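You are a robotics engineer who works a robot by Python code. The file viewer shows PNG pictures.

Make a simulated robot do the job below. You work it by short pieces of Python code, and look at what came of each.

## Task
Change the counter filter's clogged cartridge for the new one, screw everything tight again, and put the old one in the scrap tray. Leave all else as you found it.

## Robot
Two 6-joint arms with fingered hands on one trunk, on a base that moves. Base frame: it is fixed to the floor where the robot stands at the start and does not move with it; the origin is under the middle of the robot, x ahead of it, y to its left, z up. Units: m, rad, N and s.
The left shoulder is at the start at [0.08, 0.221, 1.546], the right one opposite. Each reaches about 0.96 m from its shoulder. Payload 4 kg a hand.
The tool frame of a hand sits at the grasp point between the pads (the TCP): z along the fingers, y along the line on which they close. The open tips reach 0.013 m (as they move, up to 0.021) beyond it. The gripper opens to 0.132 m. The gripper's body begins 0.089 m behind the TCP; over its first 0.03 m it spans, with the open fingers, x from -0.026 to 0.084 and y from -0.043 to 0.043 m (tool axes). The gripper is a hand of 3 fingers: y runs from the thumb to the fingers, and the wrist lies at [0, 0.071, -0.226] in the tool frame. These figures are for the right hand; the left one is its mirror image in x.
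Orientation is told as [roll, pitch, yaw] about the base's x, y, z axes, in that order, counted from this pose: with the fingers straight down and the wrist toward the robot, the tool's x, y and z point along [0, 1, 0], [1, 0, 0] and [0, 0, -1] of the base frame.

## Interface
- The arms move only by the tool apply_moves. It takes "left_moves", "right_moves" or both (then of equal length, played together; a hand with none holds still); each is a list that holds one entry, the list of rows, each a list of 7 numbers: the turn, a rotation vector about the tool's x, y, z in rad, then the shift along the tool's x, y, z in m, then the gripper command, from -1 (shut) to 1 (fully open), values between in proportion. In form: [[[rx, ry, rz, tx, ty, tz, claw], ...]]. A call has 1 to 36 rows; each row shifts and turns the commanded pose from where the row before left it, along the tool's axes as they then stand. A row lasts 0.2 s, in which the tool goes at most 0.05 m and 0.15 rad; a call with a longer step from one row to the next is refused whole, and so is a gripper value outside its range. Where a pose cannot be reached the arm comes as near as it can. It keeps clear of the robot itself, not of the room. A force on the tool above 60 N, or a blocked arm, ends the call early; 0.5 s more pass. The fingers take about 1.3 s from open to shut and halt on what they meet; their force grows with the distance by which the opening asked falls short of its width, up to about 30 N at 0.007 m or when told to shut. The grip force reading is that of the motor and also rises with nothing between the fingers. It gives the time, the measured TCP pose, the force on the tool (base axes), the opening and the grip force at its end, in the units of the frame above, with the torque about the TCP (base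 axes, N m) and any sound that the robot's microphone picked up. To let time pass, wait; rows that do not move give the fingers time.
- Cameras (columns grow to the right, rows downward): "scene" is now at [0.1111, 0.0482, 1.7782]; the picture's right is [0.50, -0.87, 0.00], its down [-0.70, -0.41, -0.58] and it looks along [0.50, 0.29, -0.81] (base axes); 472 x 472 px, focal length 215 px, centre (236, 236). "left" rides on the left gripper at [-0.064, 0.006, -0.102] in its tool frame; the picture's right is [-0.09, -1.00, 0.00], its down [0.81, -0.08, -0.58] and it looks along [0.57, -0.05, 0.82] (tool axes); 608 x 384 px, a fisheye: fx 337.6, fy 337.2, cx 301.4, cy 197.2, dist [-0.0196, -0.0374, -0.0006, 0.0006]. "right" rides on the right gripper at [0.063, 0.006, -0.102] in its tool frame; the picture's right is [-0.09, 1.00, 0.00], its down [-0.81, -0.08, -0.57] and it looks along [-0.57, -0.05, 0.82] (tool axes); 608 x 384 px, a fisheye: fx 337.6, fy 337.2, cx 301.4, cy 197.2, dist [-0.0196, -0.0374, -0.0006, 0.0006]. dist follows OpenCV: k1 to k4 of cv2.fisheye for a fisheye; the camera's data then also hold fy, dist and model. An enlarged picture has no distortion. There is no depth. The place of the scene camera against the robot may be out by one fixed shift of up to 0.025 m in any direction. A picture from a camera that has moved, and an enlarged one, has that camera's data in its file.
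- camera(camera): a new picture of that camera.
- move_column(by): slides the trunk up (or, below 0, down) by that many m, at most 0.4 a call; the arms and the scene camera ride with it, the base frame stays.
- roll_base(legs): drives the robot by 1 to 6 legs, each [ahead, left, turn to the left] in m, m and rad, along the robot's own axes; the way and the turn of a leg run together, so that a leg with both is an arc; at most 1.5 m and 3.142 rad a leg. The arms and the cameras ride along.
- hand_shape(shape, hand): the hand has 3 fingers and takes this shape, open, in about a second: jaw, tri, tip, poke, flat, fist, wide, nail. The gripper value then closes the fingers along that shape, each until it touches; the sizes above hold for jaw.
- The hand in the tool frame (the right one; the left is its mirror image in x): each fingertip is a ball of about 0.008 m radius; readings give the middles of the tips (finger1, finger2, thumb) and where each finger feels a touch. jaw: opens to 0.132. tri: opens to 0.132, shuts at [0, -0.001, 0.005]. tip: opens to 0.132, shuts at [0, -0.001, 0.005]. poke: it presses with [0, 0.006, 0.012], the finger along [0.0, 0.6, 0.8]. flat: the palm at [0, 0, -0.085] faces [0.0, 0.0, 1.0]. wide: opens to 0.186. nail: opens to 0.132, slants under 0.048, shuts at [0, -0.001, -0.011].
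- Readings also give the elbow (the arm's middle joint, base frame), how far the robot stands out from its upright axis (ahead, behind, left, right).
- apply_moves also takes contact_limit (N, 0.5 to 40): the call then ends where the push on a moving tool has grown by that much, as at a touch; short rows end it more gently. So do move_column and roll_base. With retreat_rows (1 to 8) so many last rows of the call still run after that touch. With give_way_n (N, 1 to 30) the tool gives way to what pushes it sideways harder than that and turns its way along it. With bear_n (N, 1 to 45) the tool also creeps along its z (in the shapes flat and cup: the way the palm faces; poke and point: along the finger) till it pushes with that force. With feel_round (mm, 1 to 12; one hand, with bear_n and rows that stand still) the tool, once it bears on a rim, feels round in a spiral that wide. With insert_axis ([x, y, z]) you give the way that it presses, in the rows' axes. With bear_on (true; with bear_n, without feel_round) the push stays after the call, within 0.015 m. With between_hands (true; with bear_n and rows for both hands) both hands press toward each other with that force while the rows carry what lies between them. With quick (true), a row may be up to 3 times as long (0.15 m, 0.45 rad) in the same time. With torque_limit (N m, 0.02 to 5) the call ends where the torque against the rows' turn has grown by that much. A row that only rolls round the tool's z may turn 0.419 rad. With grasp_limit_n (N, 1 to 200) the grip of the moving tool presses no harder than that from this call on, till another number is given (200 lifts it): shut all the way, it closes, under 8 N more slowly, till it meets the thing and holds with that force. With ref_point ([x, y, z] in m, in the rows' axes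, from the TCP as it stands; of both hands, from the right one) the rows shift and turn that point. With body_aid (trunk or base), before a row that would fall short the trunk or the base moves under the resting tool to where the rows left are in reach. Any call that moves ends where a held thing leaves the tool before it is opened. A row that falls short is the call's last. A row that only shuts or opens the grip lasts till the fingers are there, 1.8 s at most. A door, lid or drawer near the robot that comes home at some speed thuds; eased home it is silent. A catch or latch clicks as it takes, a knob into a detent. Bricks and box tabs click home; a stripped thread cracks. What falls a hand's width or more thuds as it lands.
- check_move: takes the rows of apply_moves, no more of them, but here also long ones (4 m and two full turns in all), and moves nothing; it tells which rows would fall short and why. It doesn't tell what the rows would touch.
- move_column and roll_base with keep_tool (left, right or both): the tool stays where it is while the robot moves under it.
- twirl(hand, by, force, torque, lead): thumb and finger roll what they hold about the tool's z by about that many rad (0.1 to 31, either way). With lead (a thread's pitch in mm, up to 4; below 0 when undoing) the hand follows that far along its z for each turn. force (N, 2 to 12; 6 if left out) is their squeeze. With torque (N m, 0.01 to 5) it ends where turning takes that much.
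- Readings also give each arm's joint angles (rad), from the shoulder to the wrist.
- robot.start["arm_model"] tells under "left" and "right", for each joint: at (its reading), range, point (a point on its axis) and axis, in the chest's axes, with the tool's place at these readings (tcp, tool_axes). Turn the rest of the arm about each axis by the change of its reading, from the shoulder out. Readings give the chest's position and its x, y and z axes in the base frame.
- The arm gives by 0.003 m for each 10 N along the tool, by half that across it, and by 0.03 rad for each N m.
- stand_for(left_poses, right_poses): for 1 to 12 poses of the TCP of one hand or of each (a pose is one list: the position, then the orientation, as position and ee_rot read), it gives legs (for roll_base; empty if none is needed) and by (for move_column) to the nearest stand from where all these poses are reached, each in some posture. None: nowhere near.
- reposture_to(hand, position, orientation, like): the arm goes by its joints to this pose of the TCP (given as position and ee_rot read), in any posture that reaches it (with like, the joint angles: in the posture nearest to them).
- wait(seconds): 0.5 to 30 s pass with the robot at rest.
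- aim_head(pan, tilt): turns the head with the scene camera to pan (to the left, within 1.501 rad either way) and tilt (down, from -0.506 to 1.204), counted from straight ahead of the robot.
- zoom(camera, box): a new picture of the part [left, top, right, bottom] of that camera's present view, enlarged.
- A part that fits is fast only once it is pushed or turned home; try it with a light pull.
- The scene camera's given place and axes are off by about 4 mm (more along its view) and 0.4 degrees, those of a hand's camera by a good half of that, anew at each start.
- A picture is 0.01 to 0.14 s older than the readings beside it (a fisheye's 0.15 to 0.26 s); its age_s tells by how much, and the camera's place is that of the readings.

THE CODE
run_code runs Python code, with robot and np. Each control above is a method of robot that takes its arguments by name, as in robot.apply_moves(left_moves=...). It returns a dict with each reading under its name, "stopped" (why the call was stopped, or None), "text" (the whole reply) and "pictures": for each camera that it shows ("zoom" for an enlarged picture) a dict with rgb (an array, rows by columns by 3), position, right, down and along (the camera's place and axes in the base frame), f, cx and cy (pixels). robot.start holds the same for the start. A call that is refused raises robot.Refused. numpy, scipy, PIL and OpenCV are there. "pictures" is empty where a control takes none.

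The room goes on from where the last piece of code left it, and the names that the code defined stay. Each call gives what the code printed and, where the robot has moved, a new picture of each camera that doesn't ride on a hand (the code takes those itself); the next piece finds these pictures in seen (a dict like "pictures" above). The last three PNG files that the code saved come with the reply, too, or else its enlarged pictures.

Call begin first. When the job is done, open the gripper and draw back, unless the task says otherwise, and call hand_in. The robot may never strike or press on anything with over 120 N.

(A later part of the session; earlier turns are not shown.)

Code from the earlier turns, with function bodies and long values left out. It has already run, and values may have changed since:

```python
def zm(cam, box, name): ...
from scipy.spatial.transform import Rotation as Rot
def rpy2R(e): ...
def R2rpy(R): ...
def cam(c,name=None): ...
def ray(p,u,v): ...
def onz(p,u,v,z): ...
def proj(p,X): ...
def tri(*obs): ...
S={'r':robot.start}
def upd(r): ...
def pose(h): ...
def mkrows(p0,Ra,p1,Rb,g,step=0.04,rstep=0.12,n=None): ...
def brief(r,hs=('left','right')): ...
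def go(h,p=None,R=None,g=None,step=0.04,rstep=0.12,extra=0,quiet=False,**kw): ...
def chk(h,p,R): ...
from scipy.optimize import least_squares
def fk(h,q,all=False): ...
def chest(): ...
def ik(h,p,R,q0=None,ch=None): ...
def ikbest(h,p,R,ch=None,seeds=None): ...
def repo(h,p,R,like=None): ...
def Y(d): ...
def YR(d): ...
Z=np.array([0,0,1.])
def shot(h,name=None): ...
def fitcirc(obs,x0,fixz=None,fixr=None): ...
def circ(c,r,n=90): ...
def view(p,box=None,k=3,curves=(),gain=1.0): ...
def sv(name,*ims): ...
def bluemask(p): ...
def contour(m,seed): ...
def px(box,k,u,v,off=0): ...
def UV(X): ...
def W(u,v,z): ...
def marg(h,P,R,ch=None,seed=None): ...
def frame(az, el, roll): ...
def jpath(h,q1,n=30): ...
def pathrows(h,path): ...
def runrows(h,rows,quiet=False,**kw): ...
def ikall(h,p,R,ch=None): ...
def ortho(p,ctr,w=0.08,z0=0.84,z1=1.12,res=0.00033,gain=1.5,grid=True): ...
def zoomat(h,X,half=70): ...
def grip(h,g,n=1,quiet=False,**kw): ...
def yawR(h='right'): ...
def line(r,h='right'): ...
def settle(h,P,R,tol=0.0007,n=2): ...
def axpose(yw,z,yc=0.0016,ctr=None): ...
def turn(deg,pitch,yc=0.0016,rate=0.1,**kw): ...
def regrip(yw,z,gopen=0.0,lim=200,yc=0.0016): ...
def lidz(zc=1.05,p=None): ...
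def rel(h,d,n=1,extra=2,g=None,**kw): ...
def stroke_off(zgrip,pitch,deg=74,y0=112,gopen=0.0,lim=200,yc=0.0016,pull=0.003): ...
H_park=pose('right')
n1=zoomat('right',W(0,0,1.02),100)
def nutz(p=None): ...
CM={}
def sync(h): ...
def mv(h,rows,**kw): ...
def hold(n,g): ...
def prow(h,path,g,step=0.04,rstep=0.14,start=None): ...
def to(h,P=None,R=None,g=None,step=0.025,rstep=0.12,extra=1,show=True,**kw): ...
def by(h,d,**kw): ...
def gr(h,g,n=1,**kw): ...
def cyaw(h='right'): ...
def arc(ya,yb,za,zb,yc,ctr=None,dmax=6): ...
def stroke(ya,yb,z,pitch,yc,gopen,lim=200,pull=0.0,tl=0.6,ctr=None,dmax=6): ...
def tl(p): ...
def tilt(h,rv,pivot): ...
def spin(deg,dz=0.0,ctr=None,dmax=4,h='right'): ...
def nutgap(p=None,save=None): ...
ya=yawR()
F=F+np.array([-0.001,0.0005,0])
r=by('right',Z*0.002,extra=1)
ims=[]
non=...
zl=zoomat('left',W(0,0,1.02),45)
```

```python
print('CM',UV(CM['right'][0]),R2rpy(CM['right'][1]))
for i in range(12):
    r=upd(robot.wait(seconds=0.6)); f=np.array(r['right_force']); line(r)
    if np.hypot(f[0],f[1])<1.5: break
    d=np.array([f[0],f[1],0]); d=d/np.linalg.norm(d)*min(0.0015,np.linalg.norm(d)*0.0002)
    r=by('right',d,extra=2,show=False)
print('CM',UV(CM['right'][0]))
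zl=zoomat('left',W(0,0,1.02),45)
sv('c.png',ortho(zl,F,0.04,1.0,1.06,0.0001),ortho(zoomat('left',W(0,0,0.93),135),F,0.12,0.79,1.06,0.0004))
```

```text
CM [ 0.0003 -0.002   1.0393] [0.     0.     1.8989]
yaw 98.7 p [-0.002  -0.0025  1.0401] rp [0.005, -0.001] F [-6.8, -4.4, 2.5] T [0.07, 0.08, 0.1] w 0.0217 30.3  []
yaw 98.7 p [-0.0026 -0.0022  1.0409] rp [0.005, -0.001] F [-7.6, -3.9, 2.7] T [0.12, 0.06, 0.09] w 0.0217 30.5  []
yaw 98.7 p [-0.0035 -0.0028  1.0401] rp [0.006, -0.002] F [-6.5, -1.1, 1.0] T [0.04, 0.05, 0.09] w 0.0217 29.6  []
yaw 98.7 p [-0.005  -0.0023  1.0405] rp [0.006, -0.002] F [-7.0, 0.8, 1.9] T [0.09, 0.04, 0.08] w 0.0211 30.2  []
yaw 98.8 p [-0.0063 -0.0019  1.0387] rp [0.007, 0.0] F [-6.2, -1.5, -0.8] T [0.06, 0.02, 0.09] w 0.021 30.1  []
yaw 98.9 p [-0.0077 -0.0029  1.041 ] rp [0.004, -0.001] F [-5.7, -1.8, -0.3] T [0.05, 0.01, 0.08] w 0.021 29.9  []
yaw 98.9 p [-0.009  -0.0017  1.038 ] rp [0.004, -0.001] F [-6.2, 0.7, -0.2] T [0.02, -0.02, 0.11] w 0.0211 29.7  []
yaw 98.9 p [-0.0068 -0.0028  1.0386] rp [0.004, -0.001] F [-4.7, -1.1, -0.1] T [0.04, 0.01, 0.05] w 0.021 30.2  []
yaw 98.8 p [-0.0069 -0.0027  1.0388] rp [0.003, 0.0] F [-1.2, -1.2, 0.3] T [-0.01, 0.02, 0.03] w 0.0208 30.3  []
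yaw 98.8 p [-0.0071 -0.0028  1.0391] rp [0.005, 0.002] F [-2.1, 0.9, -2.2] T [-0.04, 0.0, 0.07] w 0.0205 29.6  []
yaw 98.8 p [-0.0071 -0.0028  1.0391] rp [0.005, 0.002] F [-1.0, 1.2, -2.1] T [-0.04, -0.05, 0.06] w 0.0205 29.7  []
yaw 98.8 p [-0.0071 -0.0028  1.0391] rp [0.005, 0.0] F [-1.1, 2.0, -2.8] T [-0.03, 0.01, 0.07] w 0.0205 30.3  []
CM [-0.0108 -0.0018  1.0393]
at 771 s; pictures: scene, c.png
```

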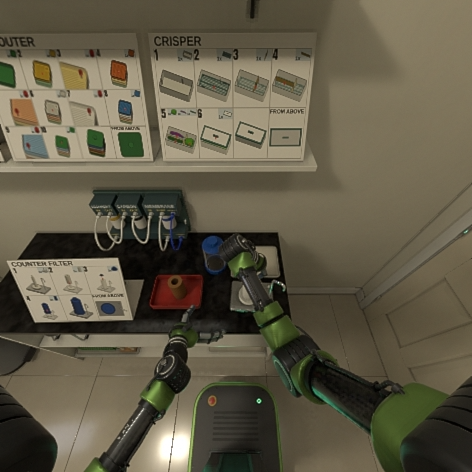

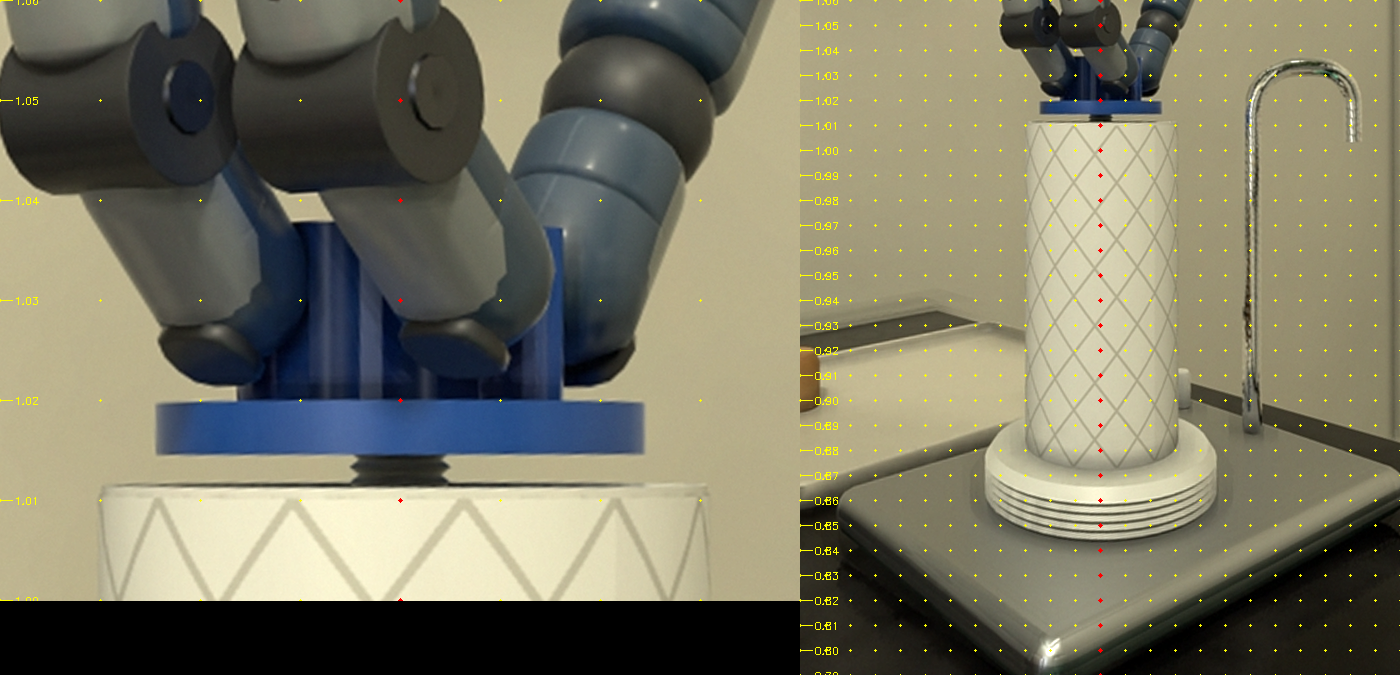

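```python
print(S['r']['right_fingertips'])
for g in (-0.6,-0.45,-0.2): r=gr('right',g,1); line(r)
sync('right')
r=by('right',Z*0.035,step=0.008)
r=to('right',*axpose(145,1.08),g=-0.1,extra=3)
upd(robot.wait(seconds=0.5)); n13=zoomat('right',W(0,0,1.02),100); pr=cam('right')
zS=zm('scene',[210,250,290,330],'b.png')
zl=zoomat('left',W(0,0,1.02),45)
sv('a.png',view(n1,None,1,(),1.2),view(n13,None,1,(),1.2),ortho(zl,F,0.04,1.0,1.06,0.0001))
```

```text
[[0.012, 0.019, 0.0053], [-0.0108, 0.026, 0.0052], [-0.0002, -0.0126, 0.0033]]
yaw 98.8 p [-0.0082 -0.001   1.0399] rp [0.003, -0.001] F [-0.6, 0.6, 1.7] T [0.06, 0.0, -0.02] w 0.025 0.0  []
yaw 98.8 p [-0.009  -0.001   1.0397] rp [0.003, -0.001] F [-0.9, -0.2, -0.3] T [0.02, 0.02, 0.01] w 0.038 0.0  []
yaw 98.8 p [-0.0088 -0.0011  1.0398] rp [0.003, -0.001] F [0.9, 0.3, -1.0] T [-0.02, 0.01, -0.03] w 0.0524 0.1  []
yaw 98.8 p [-0.0072 -0.0034  1.073 ] rp [-0.006, -0.001] F [-0.2, -0.2, 0.3] T [0.03, 0.02, 0.02] w 0.0524 0.0  []
yaw 145.1 p [ 0.0009 -0.0019  1.0807] rp [0.0, -0.005] F [0.3, 0.4, 0.6] T [-0.02, -0.01, 0.0] w 0.0589 0.0  []
at 779 s; pictures: scene, b.png
```

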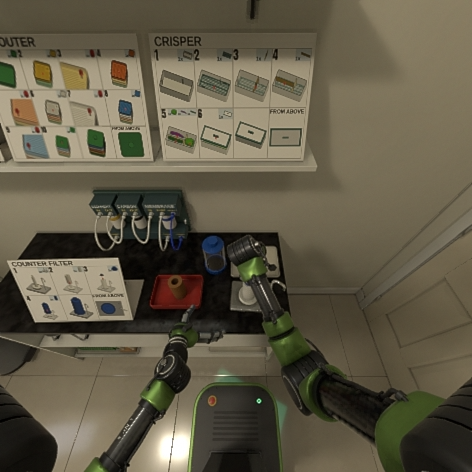

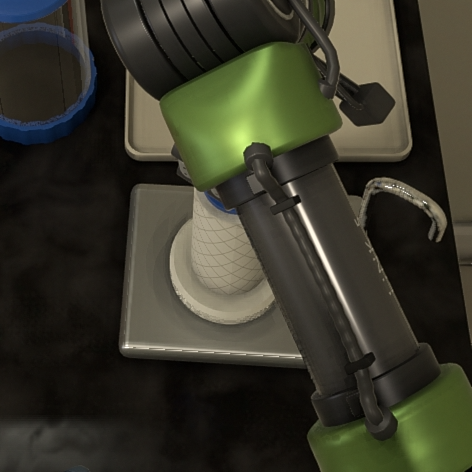

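```python
sv('a.png',view(n1,None,1.3,(),1.2),view(n13,None,1.3,(),1.2))
sv('c.png',ortho(zl,F,0.04,1.0,1.06,0.0001))
print(n1['position'],n13['position'],F)
```

```text
[0.6625 0.2802 1.1804] [0.6611 0.2808 1.183 ] [0.692 0.337 0.   ]
at 779 s; pictures: a.png, c.png
```

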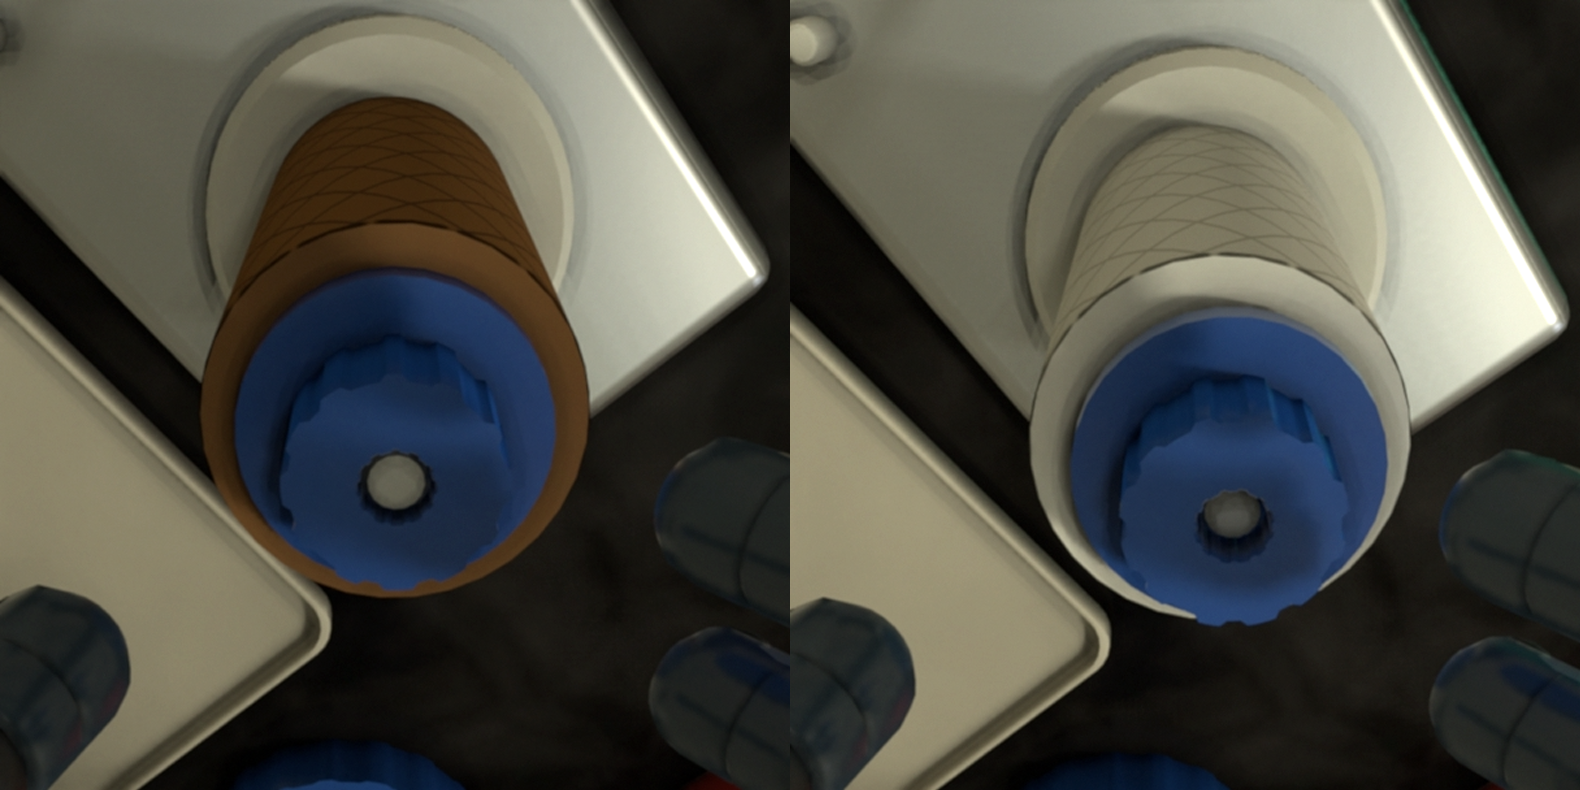

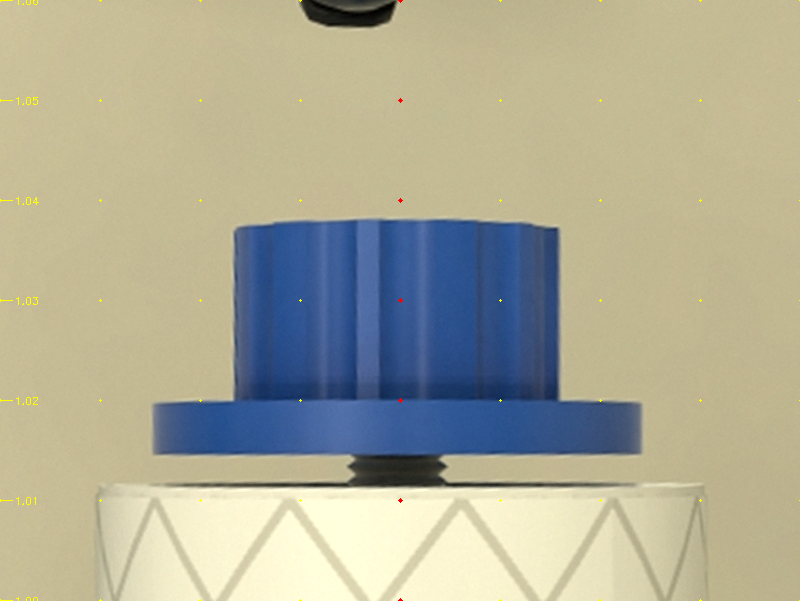

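```python
k=1.3
def P2(p,u,v,z,off=0): return onz(p,(u-off+0.5)/k-0.5,(v+0.5)/k-0.5,z)
s_old=P2(n1,396,480,1.031); s_new=P2(n13,1232,514,1.031,790)
t_old=P2(n1,331,618,0.86); t_new=P2(n13,1110,641,0.86,790)
c_old=P2(n1,768,272,0.86); c_new=P2(n13,1568,320,0.86,790)
print('stud',s_old,s_new,s_new-s_old); print('tray',t_new-t_old); print('corner',c_old,c_new,c_new-c_old)
print('rot deg',np.degrees(np.arctan2(*(c_new-s_new)[1::-1])-np.arctan2(*(c_old-s_old)[1::-1])))
F_orig=np.array([0.6925,0.3365,0])
F=F_orig+(s_new-s_old)*[1,1,0]; print('F',F,'corner in UV',UV(c_new))
```

```text
stud [0.6949 0.3377 1.031 ] [0.6894 0.3458 1.031 ] [-0.0056  0.0081  0.    ]
tray [0.0033 0.0043 0.    ]
corner [0.6153 0.4029 0.86  ] [0.6126 0.4152 0.86  ] [-0.0027  0.0123  0.    ]
rot deg -2.7968088465431546
F [0.6869 0.3446 0.    ] corner in UV [-0.0612  0.0822  0.86  ]
at 779 s; pictures: none, as the robot has not moved
```

```python
def tipcentre(r,Reff):
    T=np.array(r['right_fingertips'])[:,:2]
    s=least_squares(lambda c:np.linalg.norm(T-c,axis=1)-Reff,[0,0.002]); return s.x
def stroke2(ya,yb,z,pitch,Reff,gopen,lim=200,tl_=0.2,nseg=3,push=0.0,yc=0.002,verbose=True):
    global F
    h='right'
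    gr(h,gopen,1)
    if CM[h][0][2]<z+0.02: mv(h,prow(h,arc(cyaw(),ya,CM[h][0][2],z,yc,None,7.5),gopen)+hold(1,gopen))
    to(h,*axpose(ya,z,yc),show=False,extra=1,step=0.01)
    r=gr(h,-1,3,grasp_limit_n=lim); a=yawR(); c=tipcentre(r,Reff)
    C=CM[h][0]+CM[h][1]@np.array([c[0],c[1],0]); C[2]=0
    if push: by(h,-Z*push,show=False,extra=0)
    fs=[];ts=[]
    for i in range(nseg):
        r=mv(h,prow(h,spin((yb-ya)/nseg,pitch*(yb-ya)/360/nseg,C,5),-1)+hold(3,-1),torque_limit=tl_)
        f=np.array(r['right_force']); fs.append(f.round(1).tolist()); ts.append(r['right_wrist_torque'][2])
        if r['stopped']: print('STOP',r['stopped']); break
        if np.hypot(f[0],f[1])>1.5:
            d=np.array([f[0],f[1],0])*0.0002; by(h,d,show=False,extra=0); C=C+d
    F=F+0.5*(C-F)
    if verbose: print('c',c*1000,'w',r['right_width'],'F',fs,'Tz',ts,'axis',F[:2])
    return yawR()-a
r=to('right',*axpose(187,1.065),g=-0.2)
ims=[]
for i in range(3):
    gap=0.006-0.0015*non/360
    non-=stroke2(187,100,1.036+gap,0.0015,0.0208,-0.2,16); print('total',round(non),nutgap(save=ims))
    if S['r']['stopped']: break
sv('a.png',*ims)
```

```text
yaw 187.0 p [0.001 0.001 1.065] rp [0.003, 0.001] F [0.4, 0.0, 0.2] T [-0.01, 0.04, 0.0] w 0.0515 0.1  []
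c [2.7551 3.1347] w 0.0226 F [[2.0, 0.7, -2.8], [3.9, 0.3, -0.9], [0.3, -0.8, -0.9]] Tz [0.01, 0.06, 0.05] axis [0.6873 0.3433]
total 788 flange z 1.0146..1.0194
c [2.256  3.8749] w 0.0233 F [[-1.3, -2.6, 0.5], [-0.1, 3.2, -0.4], [-1.0, 2.7, 0.0]] Tz [0.06, 0.02, 0.02] axis [0.6864 0.3422]
total 876 flange z 1.0158..1.0206
c [1.6245 3.0075] w 0.0235 F [[-0.5, -2.1, -0.3], [-1.7, 0.1, -0.5], [1.2, 3.5, -0.1]] Tz [0.03, 0.04, 0.08] axis [0.6861 0.3416]
total 962 flange z 1.0154..1.0202
at 821 s; pictures: scene, a.png
```

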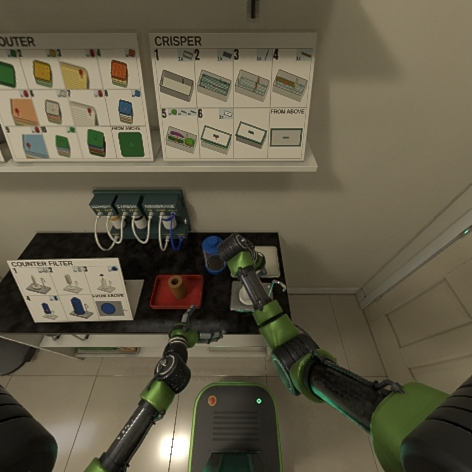

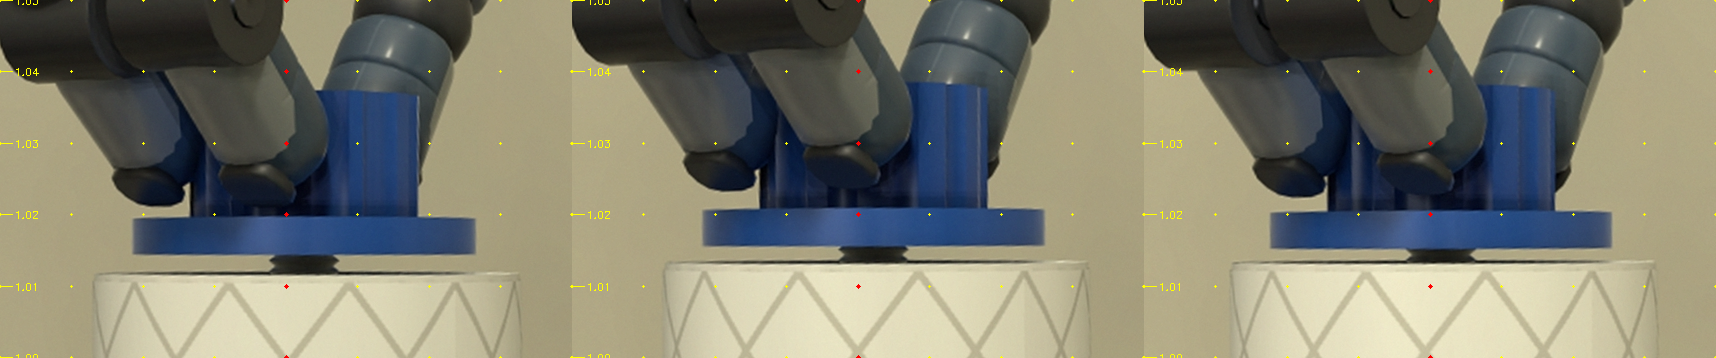

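```python
ims=[]
for i in range(4):
    gap=0.006-0.0015*non/360
    non-=stroke2(187,100,1.036+gap,0.0015,0.0208,-0.2,16); print('total',round(non),nutgap(save=ims))
    if S['r']['stopped']: break
sv('a.png',*ims[-3:])
```

```text
c [0.168  2.0773] w 0.0235 F [[-1.7, 0.8, 0.2], [2.2, 2.0, -0.9], [2.9, -0.3, -2.6]] Tz [0.04, -0.01, 0.06] axis [0.6864 0.3418]
total 1049 flange z 1.0143..1.0192
c [1.5993 1.6669] w 0.023 F [[-3.4, -2.0, 0.1], [-3.7, -0.8, -0.5], [-1.3, 1.3, 0.7]] Tz [0.08, 0.07, 0.0] axis [0.6859 0.3409]
total 1136 flange z 1.0138..1.0186
c [1.0656 2.1257] w 0.0239 F [[-0.6, 1.0, -0.1], [-1.4, 1.4, 0.8], [-1.5, 0.4, -0.2]] Tz [0.02, 0.05, 0.05] axis [0.6858 0.3407]
total 1223 flange z 1.0135..1.0183
c [0.3189 1.28  ] w 0.0233 F [[-3.0, -2.3, -1.6], [-0.1, -0.9, 0.1], [-2.1, -1.7, -0.5]] Tz [0.04, 0.03, 0.08] axis [0.6856 0.3404]
total 1310 flange z 1.0132..1.0180
at 880 s; pictures: scene, a.png
```

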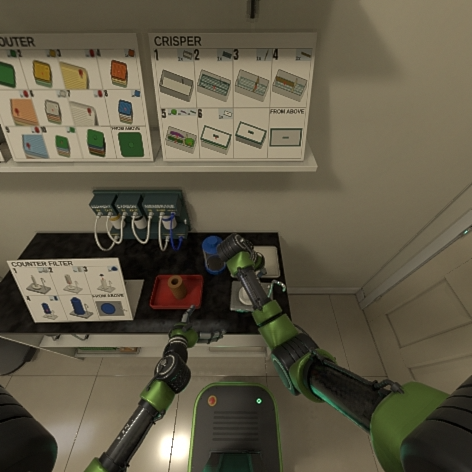

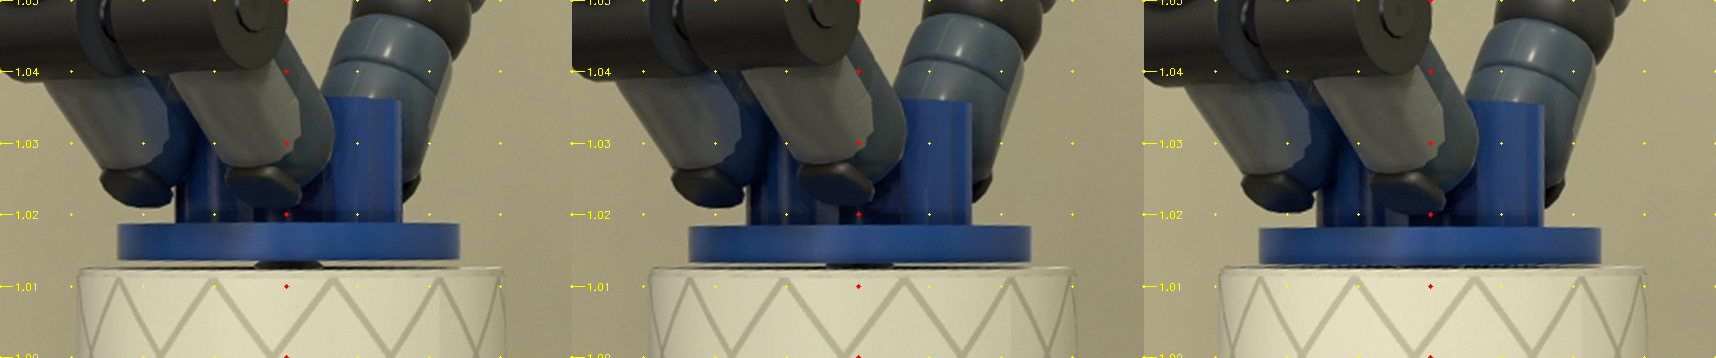

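```python
def avgT(n=4):
    Ts=[];Fs=[]
    for i in range(n):
        r=upd(robot.wait(seconds=0.5)); Ts.append(r['right_wrist_torque']); Fs.append(r['right_force'])
    return np.mean(Ts,0),np.mean(Fs,0)
def regrab(ya,z,Reff,gopen,lim=200,yc=0.002):
    h='right'; gr(h,gopen,1)
    mv(h,prow(h,arc(cyaw(),ya,CM[h][0][2],z,yc,None,7.5),gopen)+hold(1,gopen))
    to(h,*axpose(ya,z,yc),show=False,extra=1,step=0.01)
    gr(h,-1,2,grasp_limit_n=10); r=gr(h,-1,3,grasp_limit_n=lim); c=tipcentre(r,Reff)
    C=CM[h][0]+CM[h][1]@np.array([c[0],c[1],0]); C[2]=0; print('centre',c*1000,r['right_width'])
    return C
def creep(C,deg,n,Tmax,pitch,base):
    a=yawR()
    for i in range(n):
        r=mv('right',prow('right',spin(deg,pitch*deg/360,C,2),-1)+hold(2,-1),torque_limit=0.25)
        T,f=avgT(3); off=C-np.array(r['right_position']); tz=T[2]-(off[0]*f[1]-off[1]*f[0])
        print('at %.0f Tz %.3f (axis %.3f)'%(base+a-yawR(),T[2],tz),'F',f.round(1),'w',r['right_width'],r['right_finger_force'],r['stopped'] or '',[l for l in r['text'].split('\n') if 'sound' in l or 'heard' in l or 'microphone' in l])
        if T[2]>Tmax or r['stopped']: break
        if np.hypot(f[0],f[1])>1.5:
            d=np.array([f[0],f[1],0])*0.0002; by('right',d,show=False,extra=0); C=C+d
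    return C,a-yawR()
C=regrab(187,1.036,0.0205,-0.2); print(avgT())
C,d=creep(C,-8,11,0.18,0.0015,non); non+=d
ims=[]; print(nutgap(save=ims)); sv('a.png',*ims)
```

```text
centre [0.6473 2.1897] 0.0233
(array([-0.0025,  0.0575,  0.0325]), array([-0.125,  2.125,  0.15 ]))
at 1318 Tz 0.047 (axis 0.047) F [1.5 1.3 0.3] w 0.0229 30.2  []
at 1326 Tz 0.027 (axis 0.025) F [-1.1 -1.6 -3.5] w 0.0234 30.3  []
at 1334 Tz 0.037 (axis 0.044) F [-0.9  1.9 -4. ] w 0.0233 30.6  []
at 1342 Tz 0.033 (axis 0.038) F [-0.8  1.1 -3.5] w 0.0227 30.6  []
at 1350 Tz 0.027 (axis 0.027) F [-0.9 -0.8 -3.8] w 0.0227 30.4  []
at 1358 Tz 0.033 (axis 0.031) F [ 2.3  1.2 -4. ] w 0.0229 29.8  []
at 1366 Tz 0.057 (axis 0.056) F [ 2.2  2.1 -3.3] w 0.0229 29.5  []
at 1374 Tz 0.053 (axis 0.056) F [-1.7  1.  -6.3] w 0.0229 30.0  []
at 1382 Tz 0.020 (axis 0.022) F [ 2.   1.6 -4.1] w 0.0231 30.3  []
at 1390 Tz 0.043 (axis 0.041) F [-1.1 -2.3 -3. ] w 0.0231 30.1  []
at 1398 Tz 0.047 (axis 0.046) F [-1.7 -1.1 -6.6] w 0.0224 30.0  []
flange z 1.0128..1.0176
at 926 s; pictures: scene, a.png
```

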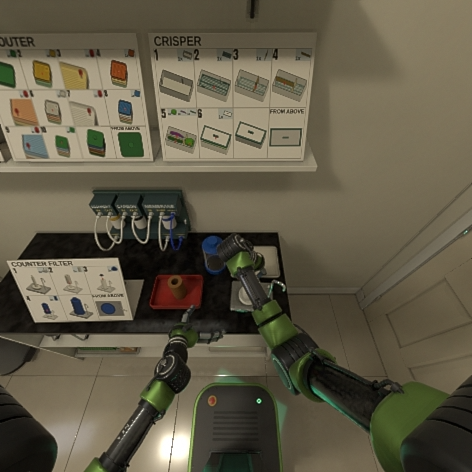

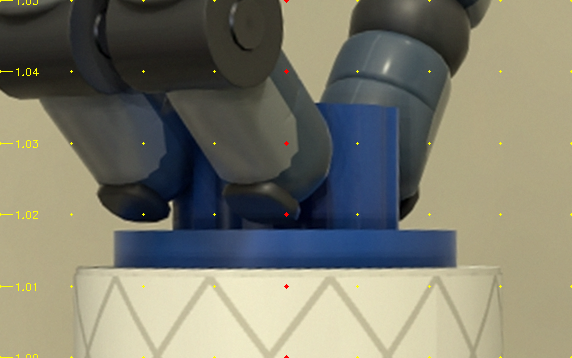

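```python
C=regrab(187,1.0355,0.0205,-0.2); print(avgT())
C,d=creep(C,-6,14,0.15,0.0015,non); non+=d
ims=[]; print(nutgap(save=ims)); sv('a.png',*ims)
```

```text
centre [0.6158 1.0913] 0.0242
(array([-0.0125,  0.0475,  0.0175]), array([2.925, 2.825, 0.225]))
at 1403 Tz 0.027 (axis 0.028) F [2.8 4.3 0.2] w 0.0242 30.0  []
at 1410 Tz -0.003 (axis -0.001) F [-0.9  0.5  0. ] w 0.0233 21.1  []
at 1416 Tz 0.037 (axis 0.035) F [-0.9 -1.6 -0.4] w 0.0234 20.9  []
at 1421 Tz 0.000 (axis -0.004) F [ 1.9 -0.8 -0.3] w 0.023 29.3  []
at 1428 Tz 0.033 (axis 0.035) F [-0.8  0.8 -3.9] w 0.0229 30.1  []
at 1434 Tz 0.067 (axis 0.067) F [-0.8 -1.8 -3.2] w 0.0229 30.3  []
at 1440 Tz 0.083 (axis 0.082) F [-0.1 -1.8 -3.5] w 0.0229 30.3  []
at 1445 Tz 0.123 (axis 0.123) F [-0.5 -1.5 -0.8] w 0.0229 30.0  []
at 1451 Tz 0.157 (axis 0.156) F [-0.4 -1.7  0.3] w 0.0229 30.4  []
flange z 1.0126..1.0173
at 963 s; pictures: scene, a.png
```

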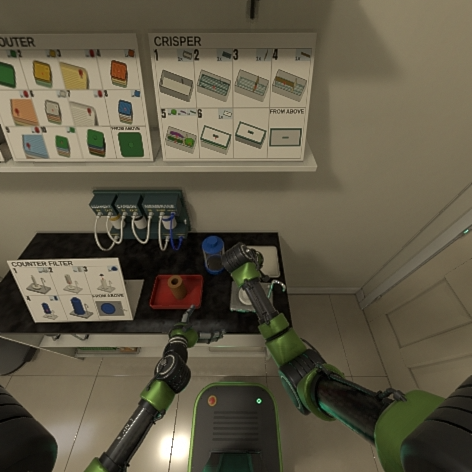

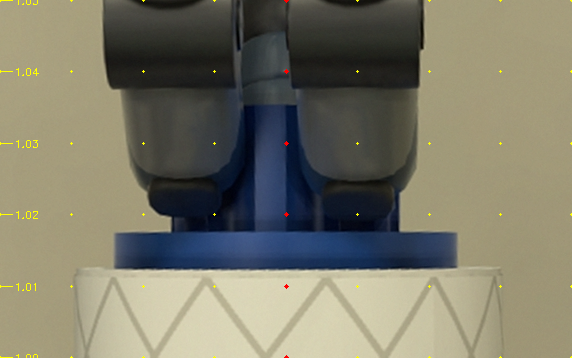

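```python
C,d=creep(C,-3,7,0.23,0.0015,non); non+=d
print(S['r']['right_fingertips'])
ims=[]; print(nutgap(save=ims)); sv('a.png',*ims)
```

```text
at 1454 Tz 0.173 (axis 0.173) F [-0.2 -1.7  0.3] w 0.0229 30.0  []
at 1457 Tz 0.190 (axis 0.189) F [-0.1 -2.1  0.1] w 0.0229 29.7  []
at 1460 Tz 0.197 (axis 0.201) F [-0.9  3.2  0. ] w 0.023 29.8  []
at 1463 Tz 0.217 (axis 0.215) F [ 1.7  1.4 -0.2] w 0.023 30.0  []
at 1466 Tz 0.257 (axis 0.258) F [-0.5  0.9  0.1] w 0.023 30.4  []
[[0.012, 0.018, 0.0055], [-0.011, 0.0176, 0.0036], [0.0001, -0.0202, 0.0043]]
flange z 1.0127..1.0172
at 977 s; pictures: scene, a.png
```

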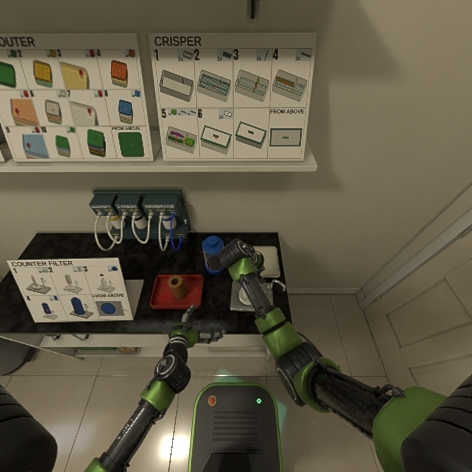

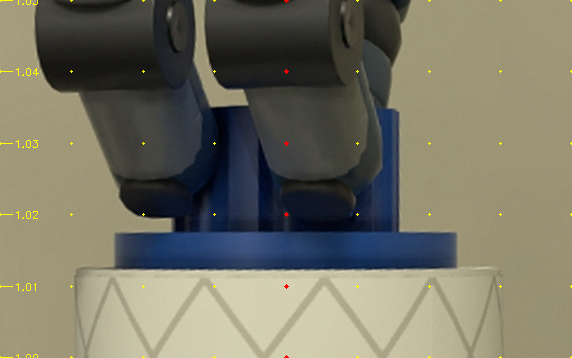

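```python
C,d=creep(C,2,4,1.0,0.0015,non); non+=d
C,d=creep(C,-2,7,0.255,0.0015,non); non+=d
```

```text
at 1465 Tz 0.113 (axis 0.115) F [-0.9  1.4  0.4] w 0.023 29.9  []
at 1463 Tz -0.023 (axis -0.024) F [ 0.1 -1.5 -2.2] w 0.0227 20.7  []
at 1461 Tz -0.147 (axis -0.147) F [-0.6 -1.6 -3.4] w 0.0235 29.4  []
at 1459 Tz -0.233 (axis -0.235) F [ 1.9  1.7 -0.5] w 0.0235 29.8  []
at 1461 Tz -0.063 (axis -0.061) F [-1.3  0.7 -2.2] w 0.0234 30.3  []
at 1463 Tz 0.067 (axis 0.067) F [-0.9 -1.7 -0.6] w 0.0234 29.9  []
at 1464 Tz 0.210 (axis 0.212) F [-0.8  0.8  0.1] w 0.0234 30.2  []
at 1466 Tz 0.190 (axis 0.192) F [-0.9  0.9 -2.5] w 0.023 30.0  []
at 1468 Tz 0.257 (axis 0.259) F [-1.2  0.7 -2.6] w 0.023 29.9  []
at 1000 s; pictures: scene
```

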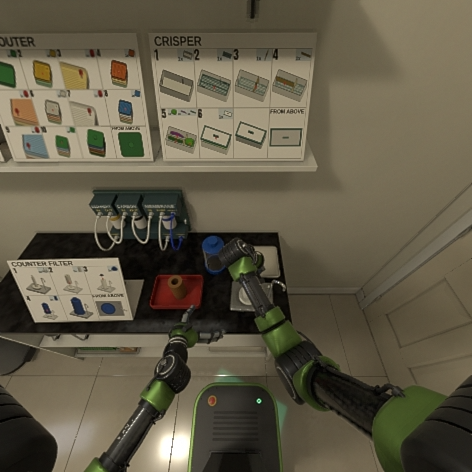

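```python
# unwind the fingers before opening
r=mv('right',prow('right',spin(3,0,C,2),-1)+hold(2,-1)); line(r)
C=regrab(165,1.0352,0.0205,-0.2); print(avgT())
C,d=creep(C,-3,10,0.335,0.0015,non-3); non+=d-3
ims=[]; print(nutgap(save=ims)); sv('a.png',*ims)
```

```text
yaw 119.1 p [0.0022 0.0006 1.0362] rp [-0.001, 0.002] F [-0.6, 0.8, -1.3] T [0.02, 0.01, 0.03] w 0.0226 20.9  []
centre [0.8401 2.1063] 0.0242
(array([0.01  , 0.0525, 0.0775]), array([ 2.75 ,  0.5  , -0.025]))
at 1468 Tz 0.273 (axis 0.267) F [ 2.8  0.5 -0. ] w 0.0245 29.9  []
at 1471 Tz 0.313 (axis 0.318) F [-1.1  0.6  0. ] w 0.0245 30.0  []
at 1474 Tz 0.337 (axis 0.340) F [-0.3  0.8 -0.4] w 0.0245 30.0  []
flange z 1.0140..1.0173
at 1018 s; pictures: scene, a.png
```

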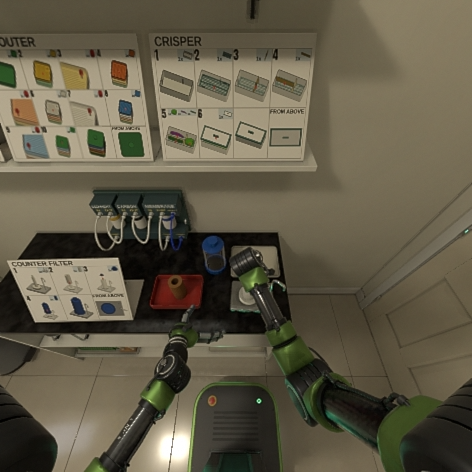

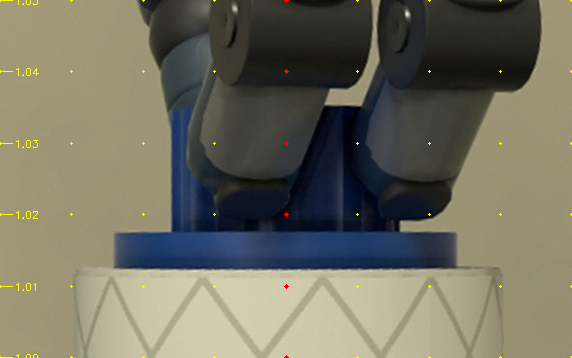

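```python
r=mv('right',prow('right',spin(3.5,0,C,2),-1)+hold(2,-1)); line(r)
for g in (-0.55,-0.4,-0.2): r=gr('right',g,1)
print('axis by grip',C, 'F',F, 'CM-meas',CM['right'][0]-pose('right')[0])
r=by('right',Z*0.035,step=0.008)
r=to('right',*axpose(145,1.08),g=-0.1,extra=3)
upd(robot.wait(seconds=0.5)); n14=zoomat('right',W(0,0,1.02),100)
zl=zoomat('left',W(0,0,0.96),125)
sv('a.png',view(n14,None,1.3,(),1.2),ortho(zl,F,0.08,0.84,1.06,0.00028))
r=to('right',W(0.03,0.05,1.11),YR(160),g=0.1)
Hp=H_park[0].copy(); Hp[2]=1.107
r=to('right',Hp,YR(168),extra=3)
upd(robot.wait(seconds=0.5)); h5=zoomat('right',Hp-Z*0.08,120)
sv('b.png',view(h5,None,1.3,(),1.3))
```

```text
yaw 159.7 p [0.0033 0.0021 1.0348] rp [0.003, -0.004] F [-0.9, 1.1, 0.5] T [-0.03, 0.03, 0.08] w 0.0239 30.4  []
axis by grip [0.6859 0.3401 0.    ] F [0.6856 0.3404 0.    ] CM-meas [ 0.0002 -0.0026 -0.0002]
yaw 159.5 p [0.0008 0.0001 1.0715] rp [0.004, -0.002] F [-0.2, -0.2, -0.2] T [0.0, 0.01, -0.02] w 0.0524 0.0  []
yaw 145.2 p [ 0.0006 -0.0009  1.0795] rp [0.001, -0.003] F [-0.6, 0.1, -0.3] T [-0.03, 0.02, 0.03] w 0.0594 0.1  []
yaw 160.0 p [0.031  0.0521 1.1097] rp [-0.002, -0.003] F [0.3, 0.0, -0.2] T [0.01, -0.02, -0.02] w 0.0714 0.0  []
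yaw 167.9 p [0.175  0.1662 1.1063] rp [-0.002, 0.0] F [1.2, 0.0, -0.8] T [0.02, -0.04, 0.02] w 0.0714 0.0  []
at 1029 s; pictures: scene, a.png, b.png
```

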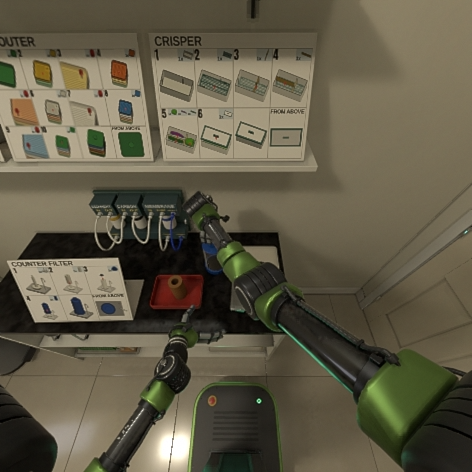

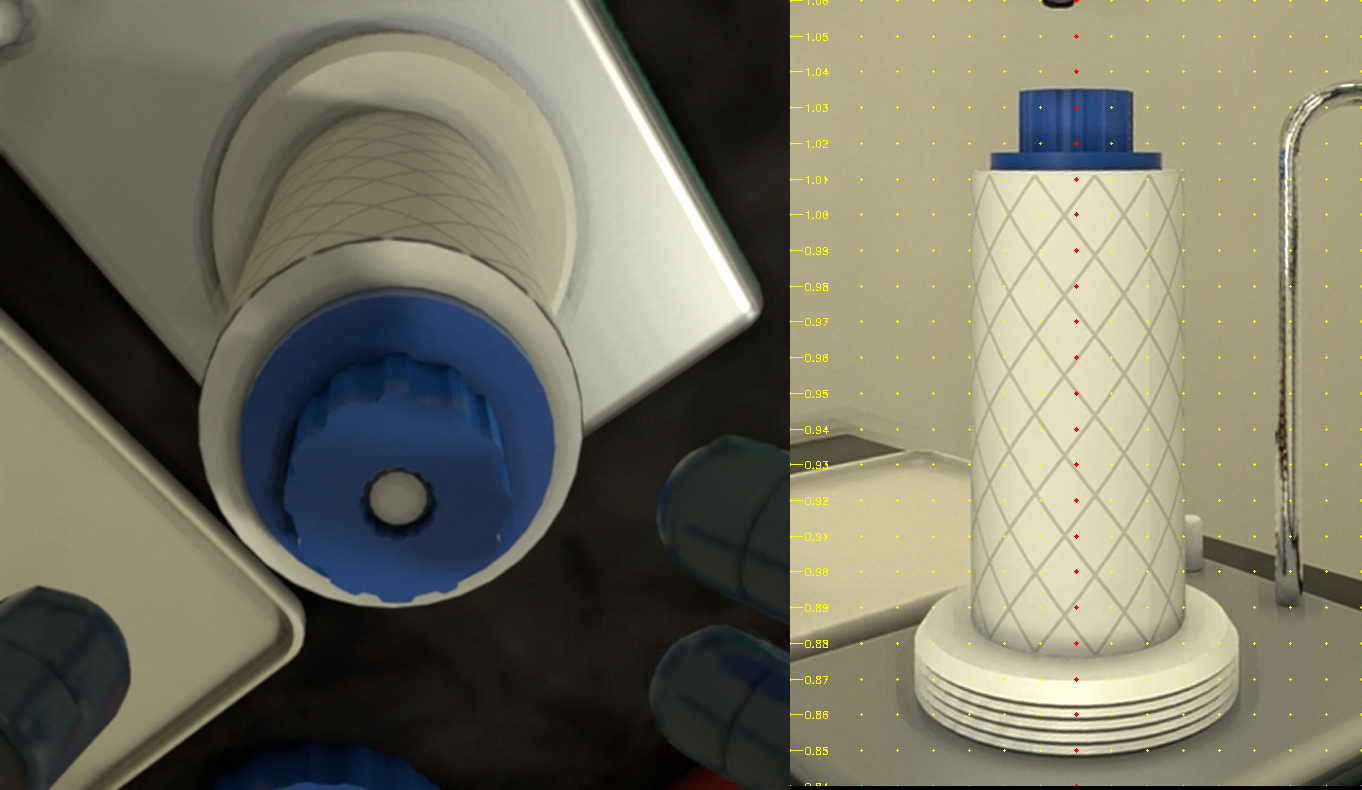

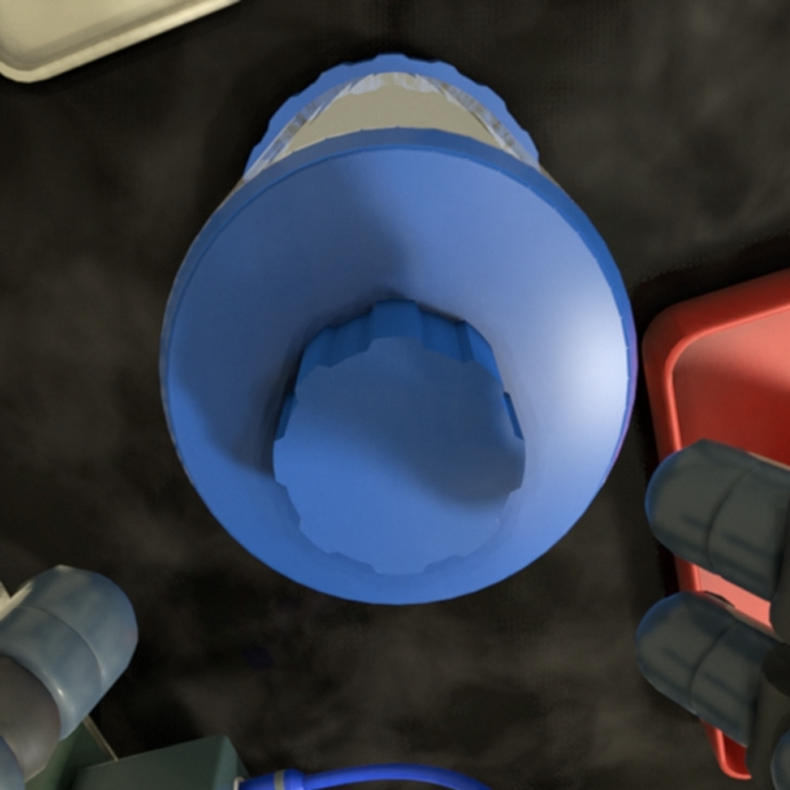

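```python
s14=P2(n14,398,496,1.031); print('stud',s14,'->',F_orig+(s14-s_old)*[1,1,0])
c=onz(tl(h5),399/1.3,455/1.3,0.045); print(c)
R=CM['right'][1]; d=R@np.array([c[0]+0.0035,c[1]-0.0037,0]); print(d)
r=by('right',d-Z*0.03,step=0.01)
P=CM['right'][0].copy(); P[2]=1.056
r=to('right',P,step=0.004,contact_limit=4)
r=gr('right',-1,2,grasp_limit_n=6); line(r)
r=gr('right',-1,3,grasp_limit_n=200); brief(r,('right',)); print(r['right_fingertips'],tipcentre(r,0.027))
r=by('right',Z*0.05,step=0.008)
```

```text
stud [0.6876 0.3438 1.031 ] -> [0.6852 0.3426 0.    ]
[0.0029 0.003  0.045 ]
[ 0.0004 -0.0064 -0.    ]
yaw 167.9 p [0.1752 0.1588 1.0768] rp [-0.002, 0.0] F [0.4, -0.1, 0.5] T [0.0, 0.01, -0.03] w 0.0714 0.1  []
yaw 167.9 p [0.1728 0.1593 1.0564] rp [-0.002, 0.0] F [0.4, 1.0, 1.4] T [-0.01, 0.0, 0.0] w 0.0714 0.1  []
yaw 167.9 p [0.1725 0.1592 1.0561] rp [-0.002, -0.002] F [-0.2, 0.6, -0.1] T [0.02, 0.0, 0.0] w 0.0369 5.2  []
right p [0.8298, 0.5256, 1.0552] rot [-0.002, -0.002, 3.101] F [-0.2, 0.5, -0.2] T [0.02, 0.02, -0.01] w 0.036 ff 29.8
  > right_touch: [[0.0085, 0.0212, 0.0052], [-0.0108, 0.0236, 0.0048], [-0.001, -0.0193, 0.0031]]
  > right joints allow a turn about the tool's z of: [0.175, -0.524]
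[[0.0116, 0.0246, 0.0054], [-0.0113, 0.028, 0.0049], [0.0003, -0.0236, 0.0036]] [-0.0038  0.0025]
yaw 167.9 p [0.1748 0.1593 1.1065] rp [-0.002, 0.0] F [0.5, 0.5, -1.7] T [-0.02, 0.01, -0.03] w 0.036 29.7  []
at 1038 s; pictures: scene
```

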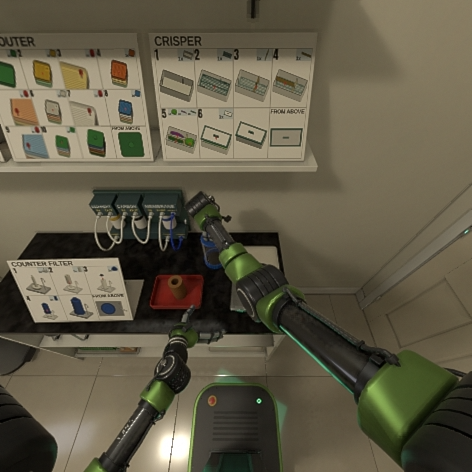

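```python
upd(robot.wait(seconds=0.5)); h6=zoomat('right',CM['right'][0]-Z*0.04,170)
def rimfit(p,zt,r0=0.048):
    q=tl(p); a=p['rgb'].astype(float); m=((a[...,2]-a[...,0])>0.25*a[...,2]+4)&(a[...,2]>30)
    u,v=proj(q,[0.02,0,zt])[0]; cc=contour(m,(u,v))
    P=np.array([onz(q,a_,b_,zt) for a_,b_ in cc]); d=np.hypot(P[:,0]+0.003,P[:,1]-0.003)
    cc=cc[(abs(d-r0)<0.007)&(P[:,0]>0.0)][::3]
    return fitcirc([(q,cc)],[0,0,zt,r0],fixz=zt,fixr=r0)
print('hover',rimfit(h5,1.1063-1.027),'now',rimfit(h6,0.0285))
Hc=CM['right'][0].copy()
zl=zoomat('left',Hc-Z*0.1,110)
sv('a.png',view(h6,None,1.3,(),1.3),ortho(zl,Hc,0.08,0.86,1.14,0.00035))
```

```text
hover (array([-0.0001,  0.003 ,  0.0793,  0.048 ]), np.float64(0.00010575241061334256)) now (array([-0.0082,  0.0024,  0.0285,  0.048 ]), np.float64(0.0003250406321757479))
at 1038 s; pictures: scene, a.png
```

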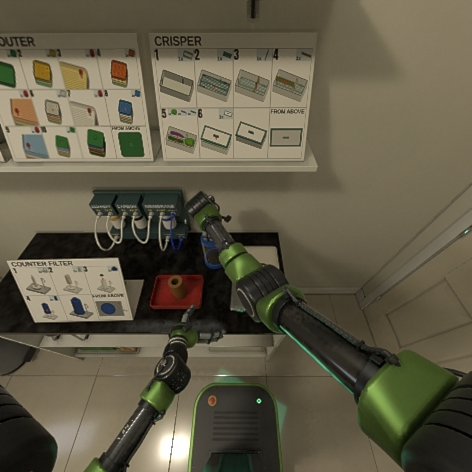

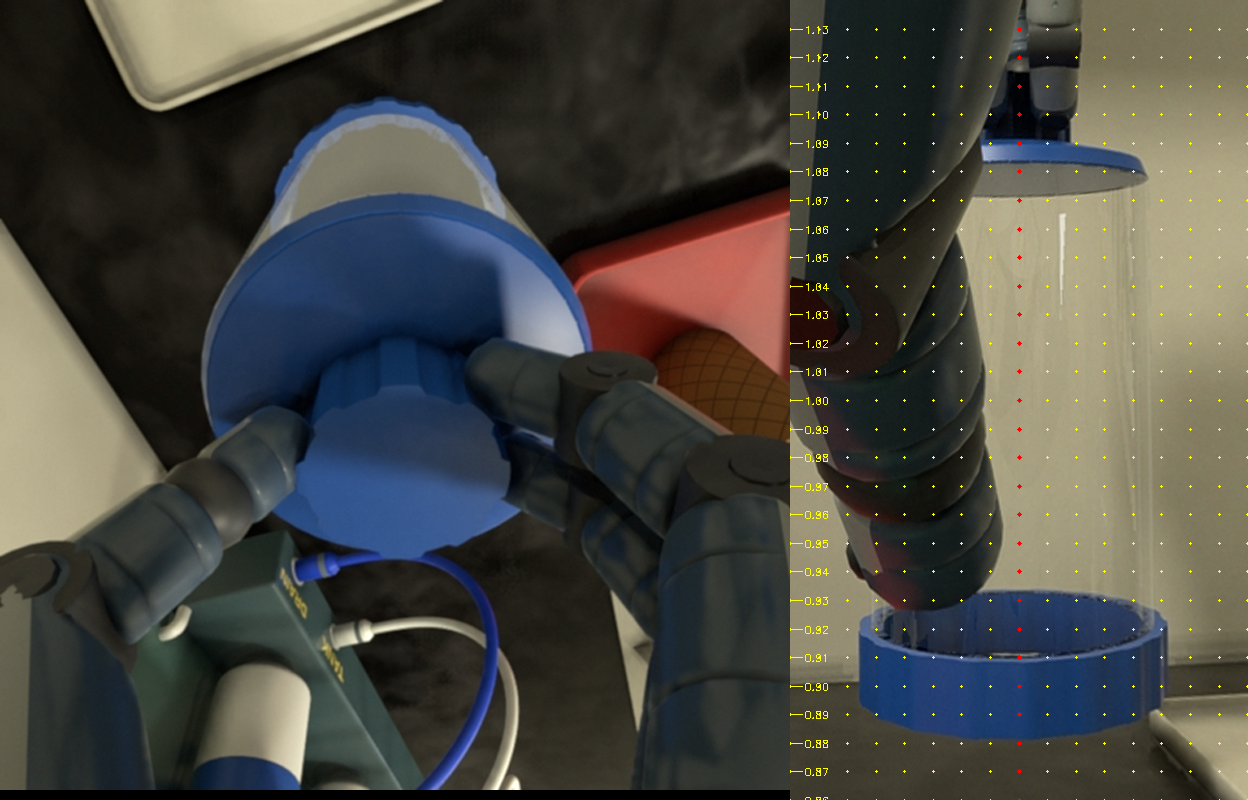

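```python
r=by('right',-Z*0.042,step=0.008,contact_limit=4)
r=by('right',-Z*0.011,step=0.001,contact_limit=3.5)
r=upd(robot.wait(seconds=0.6)); line(r)
for g in (-0.4,-0.25,0.0): r=gr('right',g,1)
line(r)
upd(robot.wait(seconds=0.5)); h7=zoomat('right',CM['right'][0]-Z*0.04,170); x,e=rimfit(h7,0.0285); print(x,e)
R=CM['right'][1]; d=R@np.array([x[0]+0.004,x[1]-0.0033,0]); print(d)
r=by('right',d,step=0.003,extra=2)
r=gr('right',-1,2,grasp_limit_n=6); line(r)
r=gr('right',-1,3,grasp_limit_n=200); brief(r,('right',)); print(r['right_fingertips'],tipcentre(r,0.027))
r=by('right',Z*0.05,step=0.008)
upd(robot.wait(seconds=0.5)); h6=zoomat('right',CM['right'][0]-Z*0.04,170); print(rimfit(h6,0.0285))
sv('a.png',view(h6,None,1.3,(),1.3))
```

```text
yaw 167.9 p [0.1734 0.1584 1.0661] rp [-0.002, 0.0] F [-0.1, 0.4, -1.0] T [-0.02, 0.02, -0.02] w 0.036 30.2  []
yaw 167.9 p [0.1747 0.1597 1.058 ] rp [-0.002, 0.0] F [1.1, -0.8, -1.3] T [0.01, 0.01, 0.02] w 0.0361 30.3 stopped in row 12 (right hand): the force on the tool changed by as much as was asked; the commanded pose now lies on the row's line, as far along as the tool got []
yaw 167.9 p [0.1745 0.1598 1.058 ] rp [-0.002, 0.002] F [1.0, -0.2, -0.7] T [-0.03, -0.05, 0.02] w 0.0361 30.1  []
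yaw 167.9 p [0.1742 0.1589 1.0562] rp [-0.002, 0.0] F [0.4, 0.3, -0.2] T [-0.01, 0.02, 0.0] w 0.0654 0.0  []
[-0.0056 -0.0005  0.0285  0.048 ] 0.00018042563021451047
[0.0039 0.0015 0.    ]
yaw 167.9 p [0.179  0.1598 1.0566] rp [-0.002, 0.0] F [0.1, -0.3, -0.2] T [0.0, 0.0, -0.02] w 0.0654 0.0  []
yaw 167.9 p [0.1789 0.1599 1.0563] rp [-0.002, 0.0] F [-0.8, -0.4, 0.2] T [0.06, 0.02, 0.01] w 0.039 5.5  []
right p [0.8334, 0.5281, 1.0562] rot [-0.002, -0.002, 3.101] F [-0.6, 0.6, -0.8] T [0.02, 0.05, 0.02] w 0.0378 ff 30.4
  > right_touch: [[0.009, 0.0225, 0.0048], [-0.0087, 0.0226, 0.0053], [-0.0014, -0.0186, 0.0033]]
  > right joints allow a turn about the tool's z of: [0.175, -0.524]
[[0.0117, 0.0271, 0.0048], [-0.012, 0.027, 0.0054], [-0.0005, -0.0248, 0.0031]] [-0.0001  0.0026]
yaw 167.9 p [0.1774 0.1595 1.1066] rp [-0.002, 0.0] F [-1.0, 0.1, -2.9] T [-0.03, 0.01, -0.02] w 0.0378 29.6  []
(array([-0.0047,  0.0024,  0.0285,  0.048 ]), np.float64(0.00033318953881051466))
at 1055 s; pictures: scene, a.png
```

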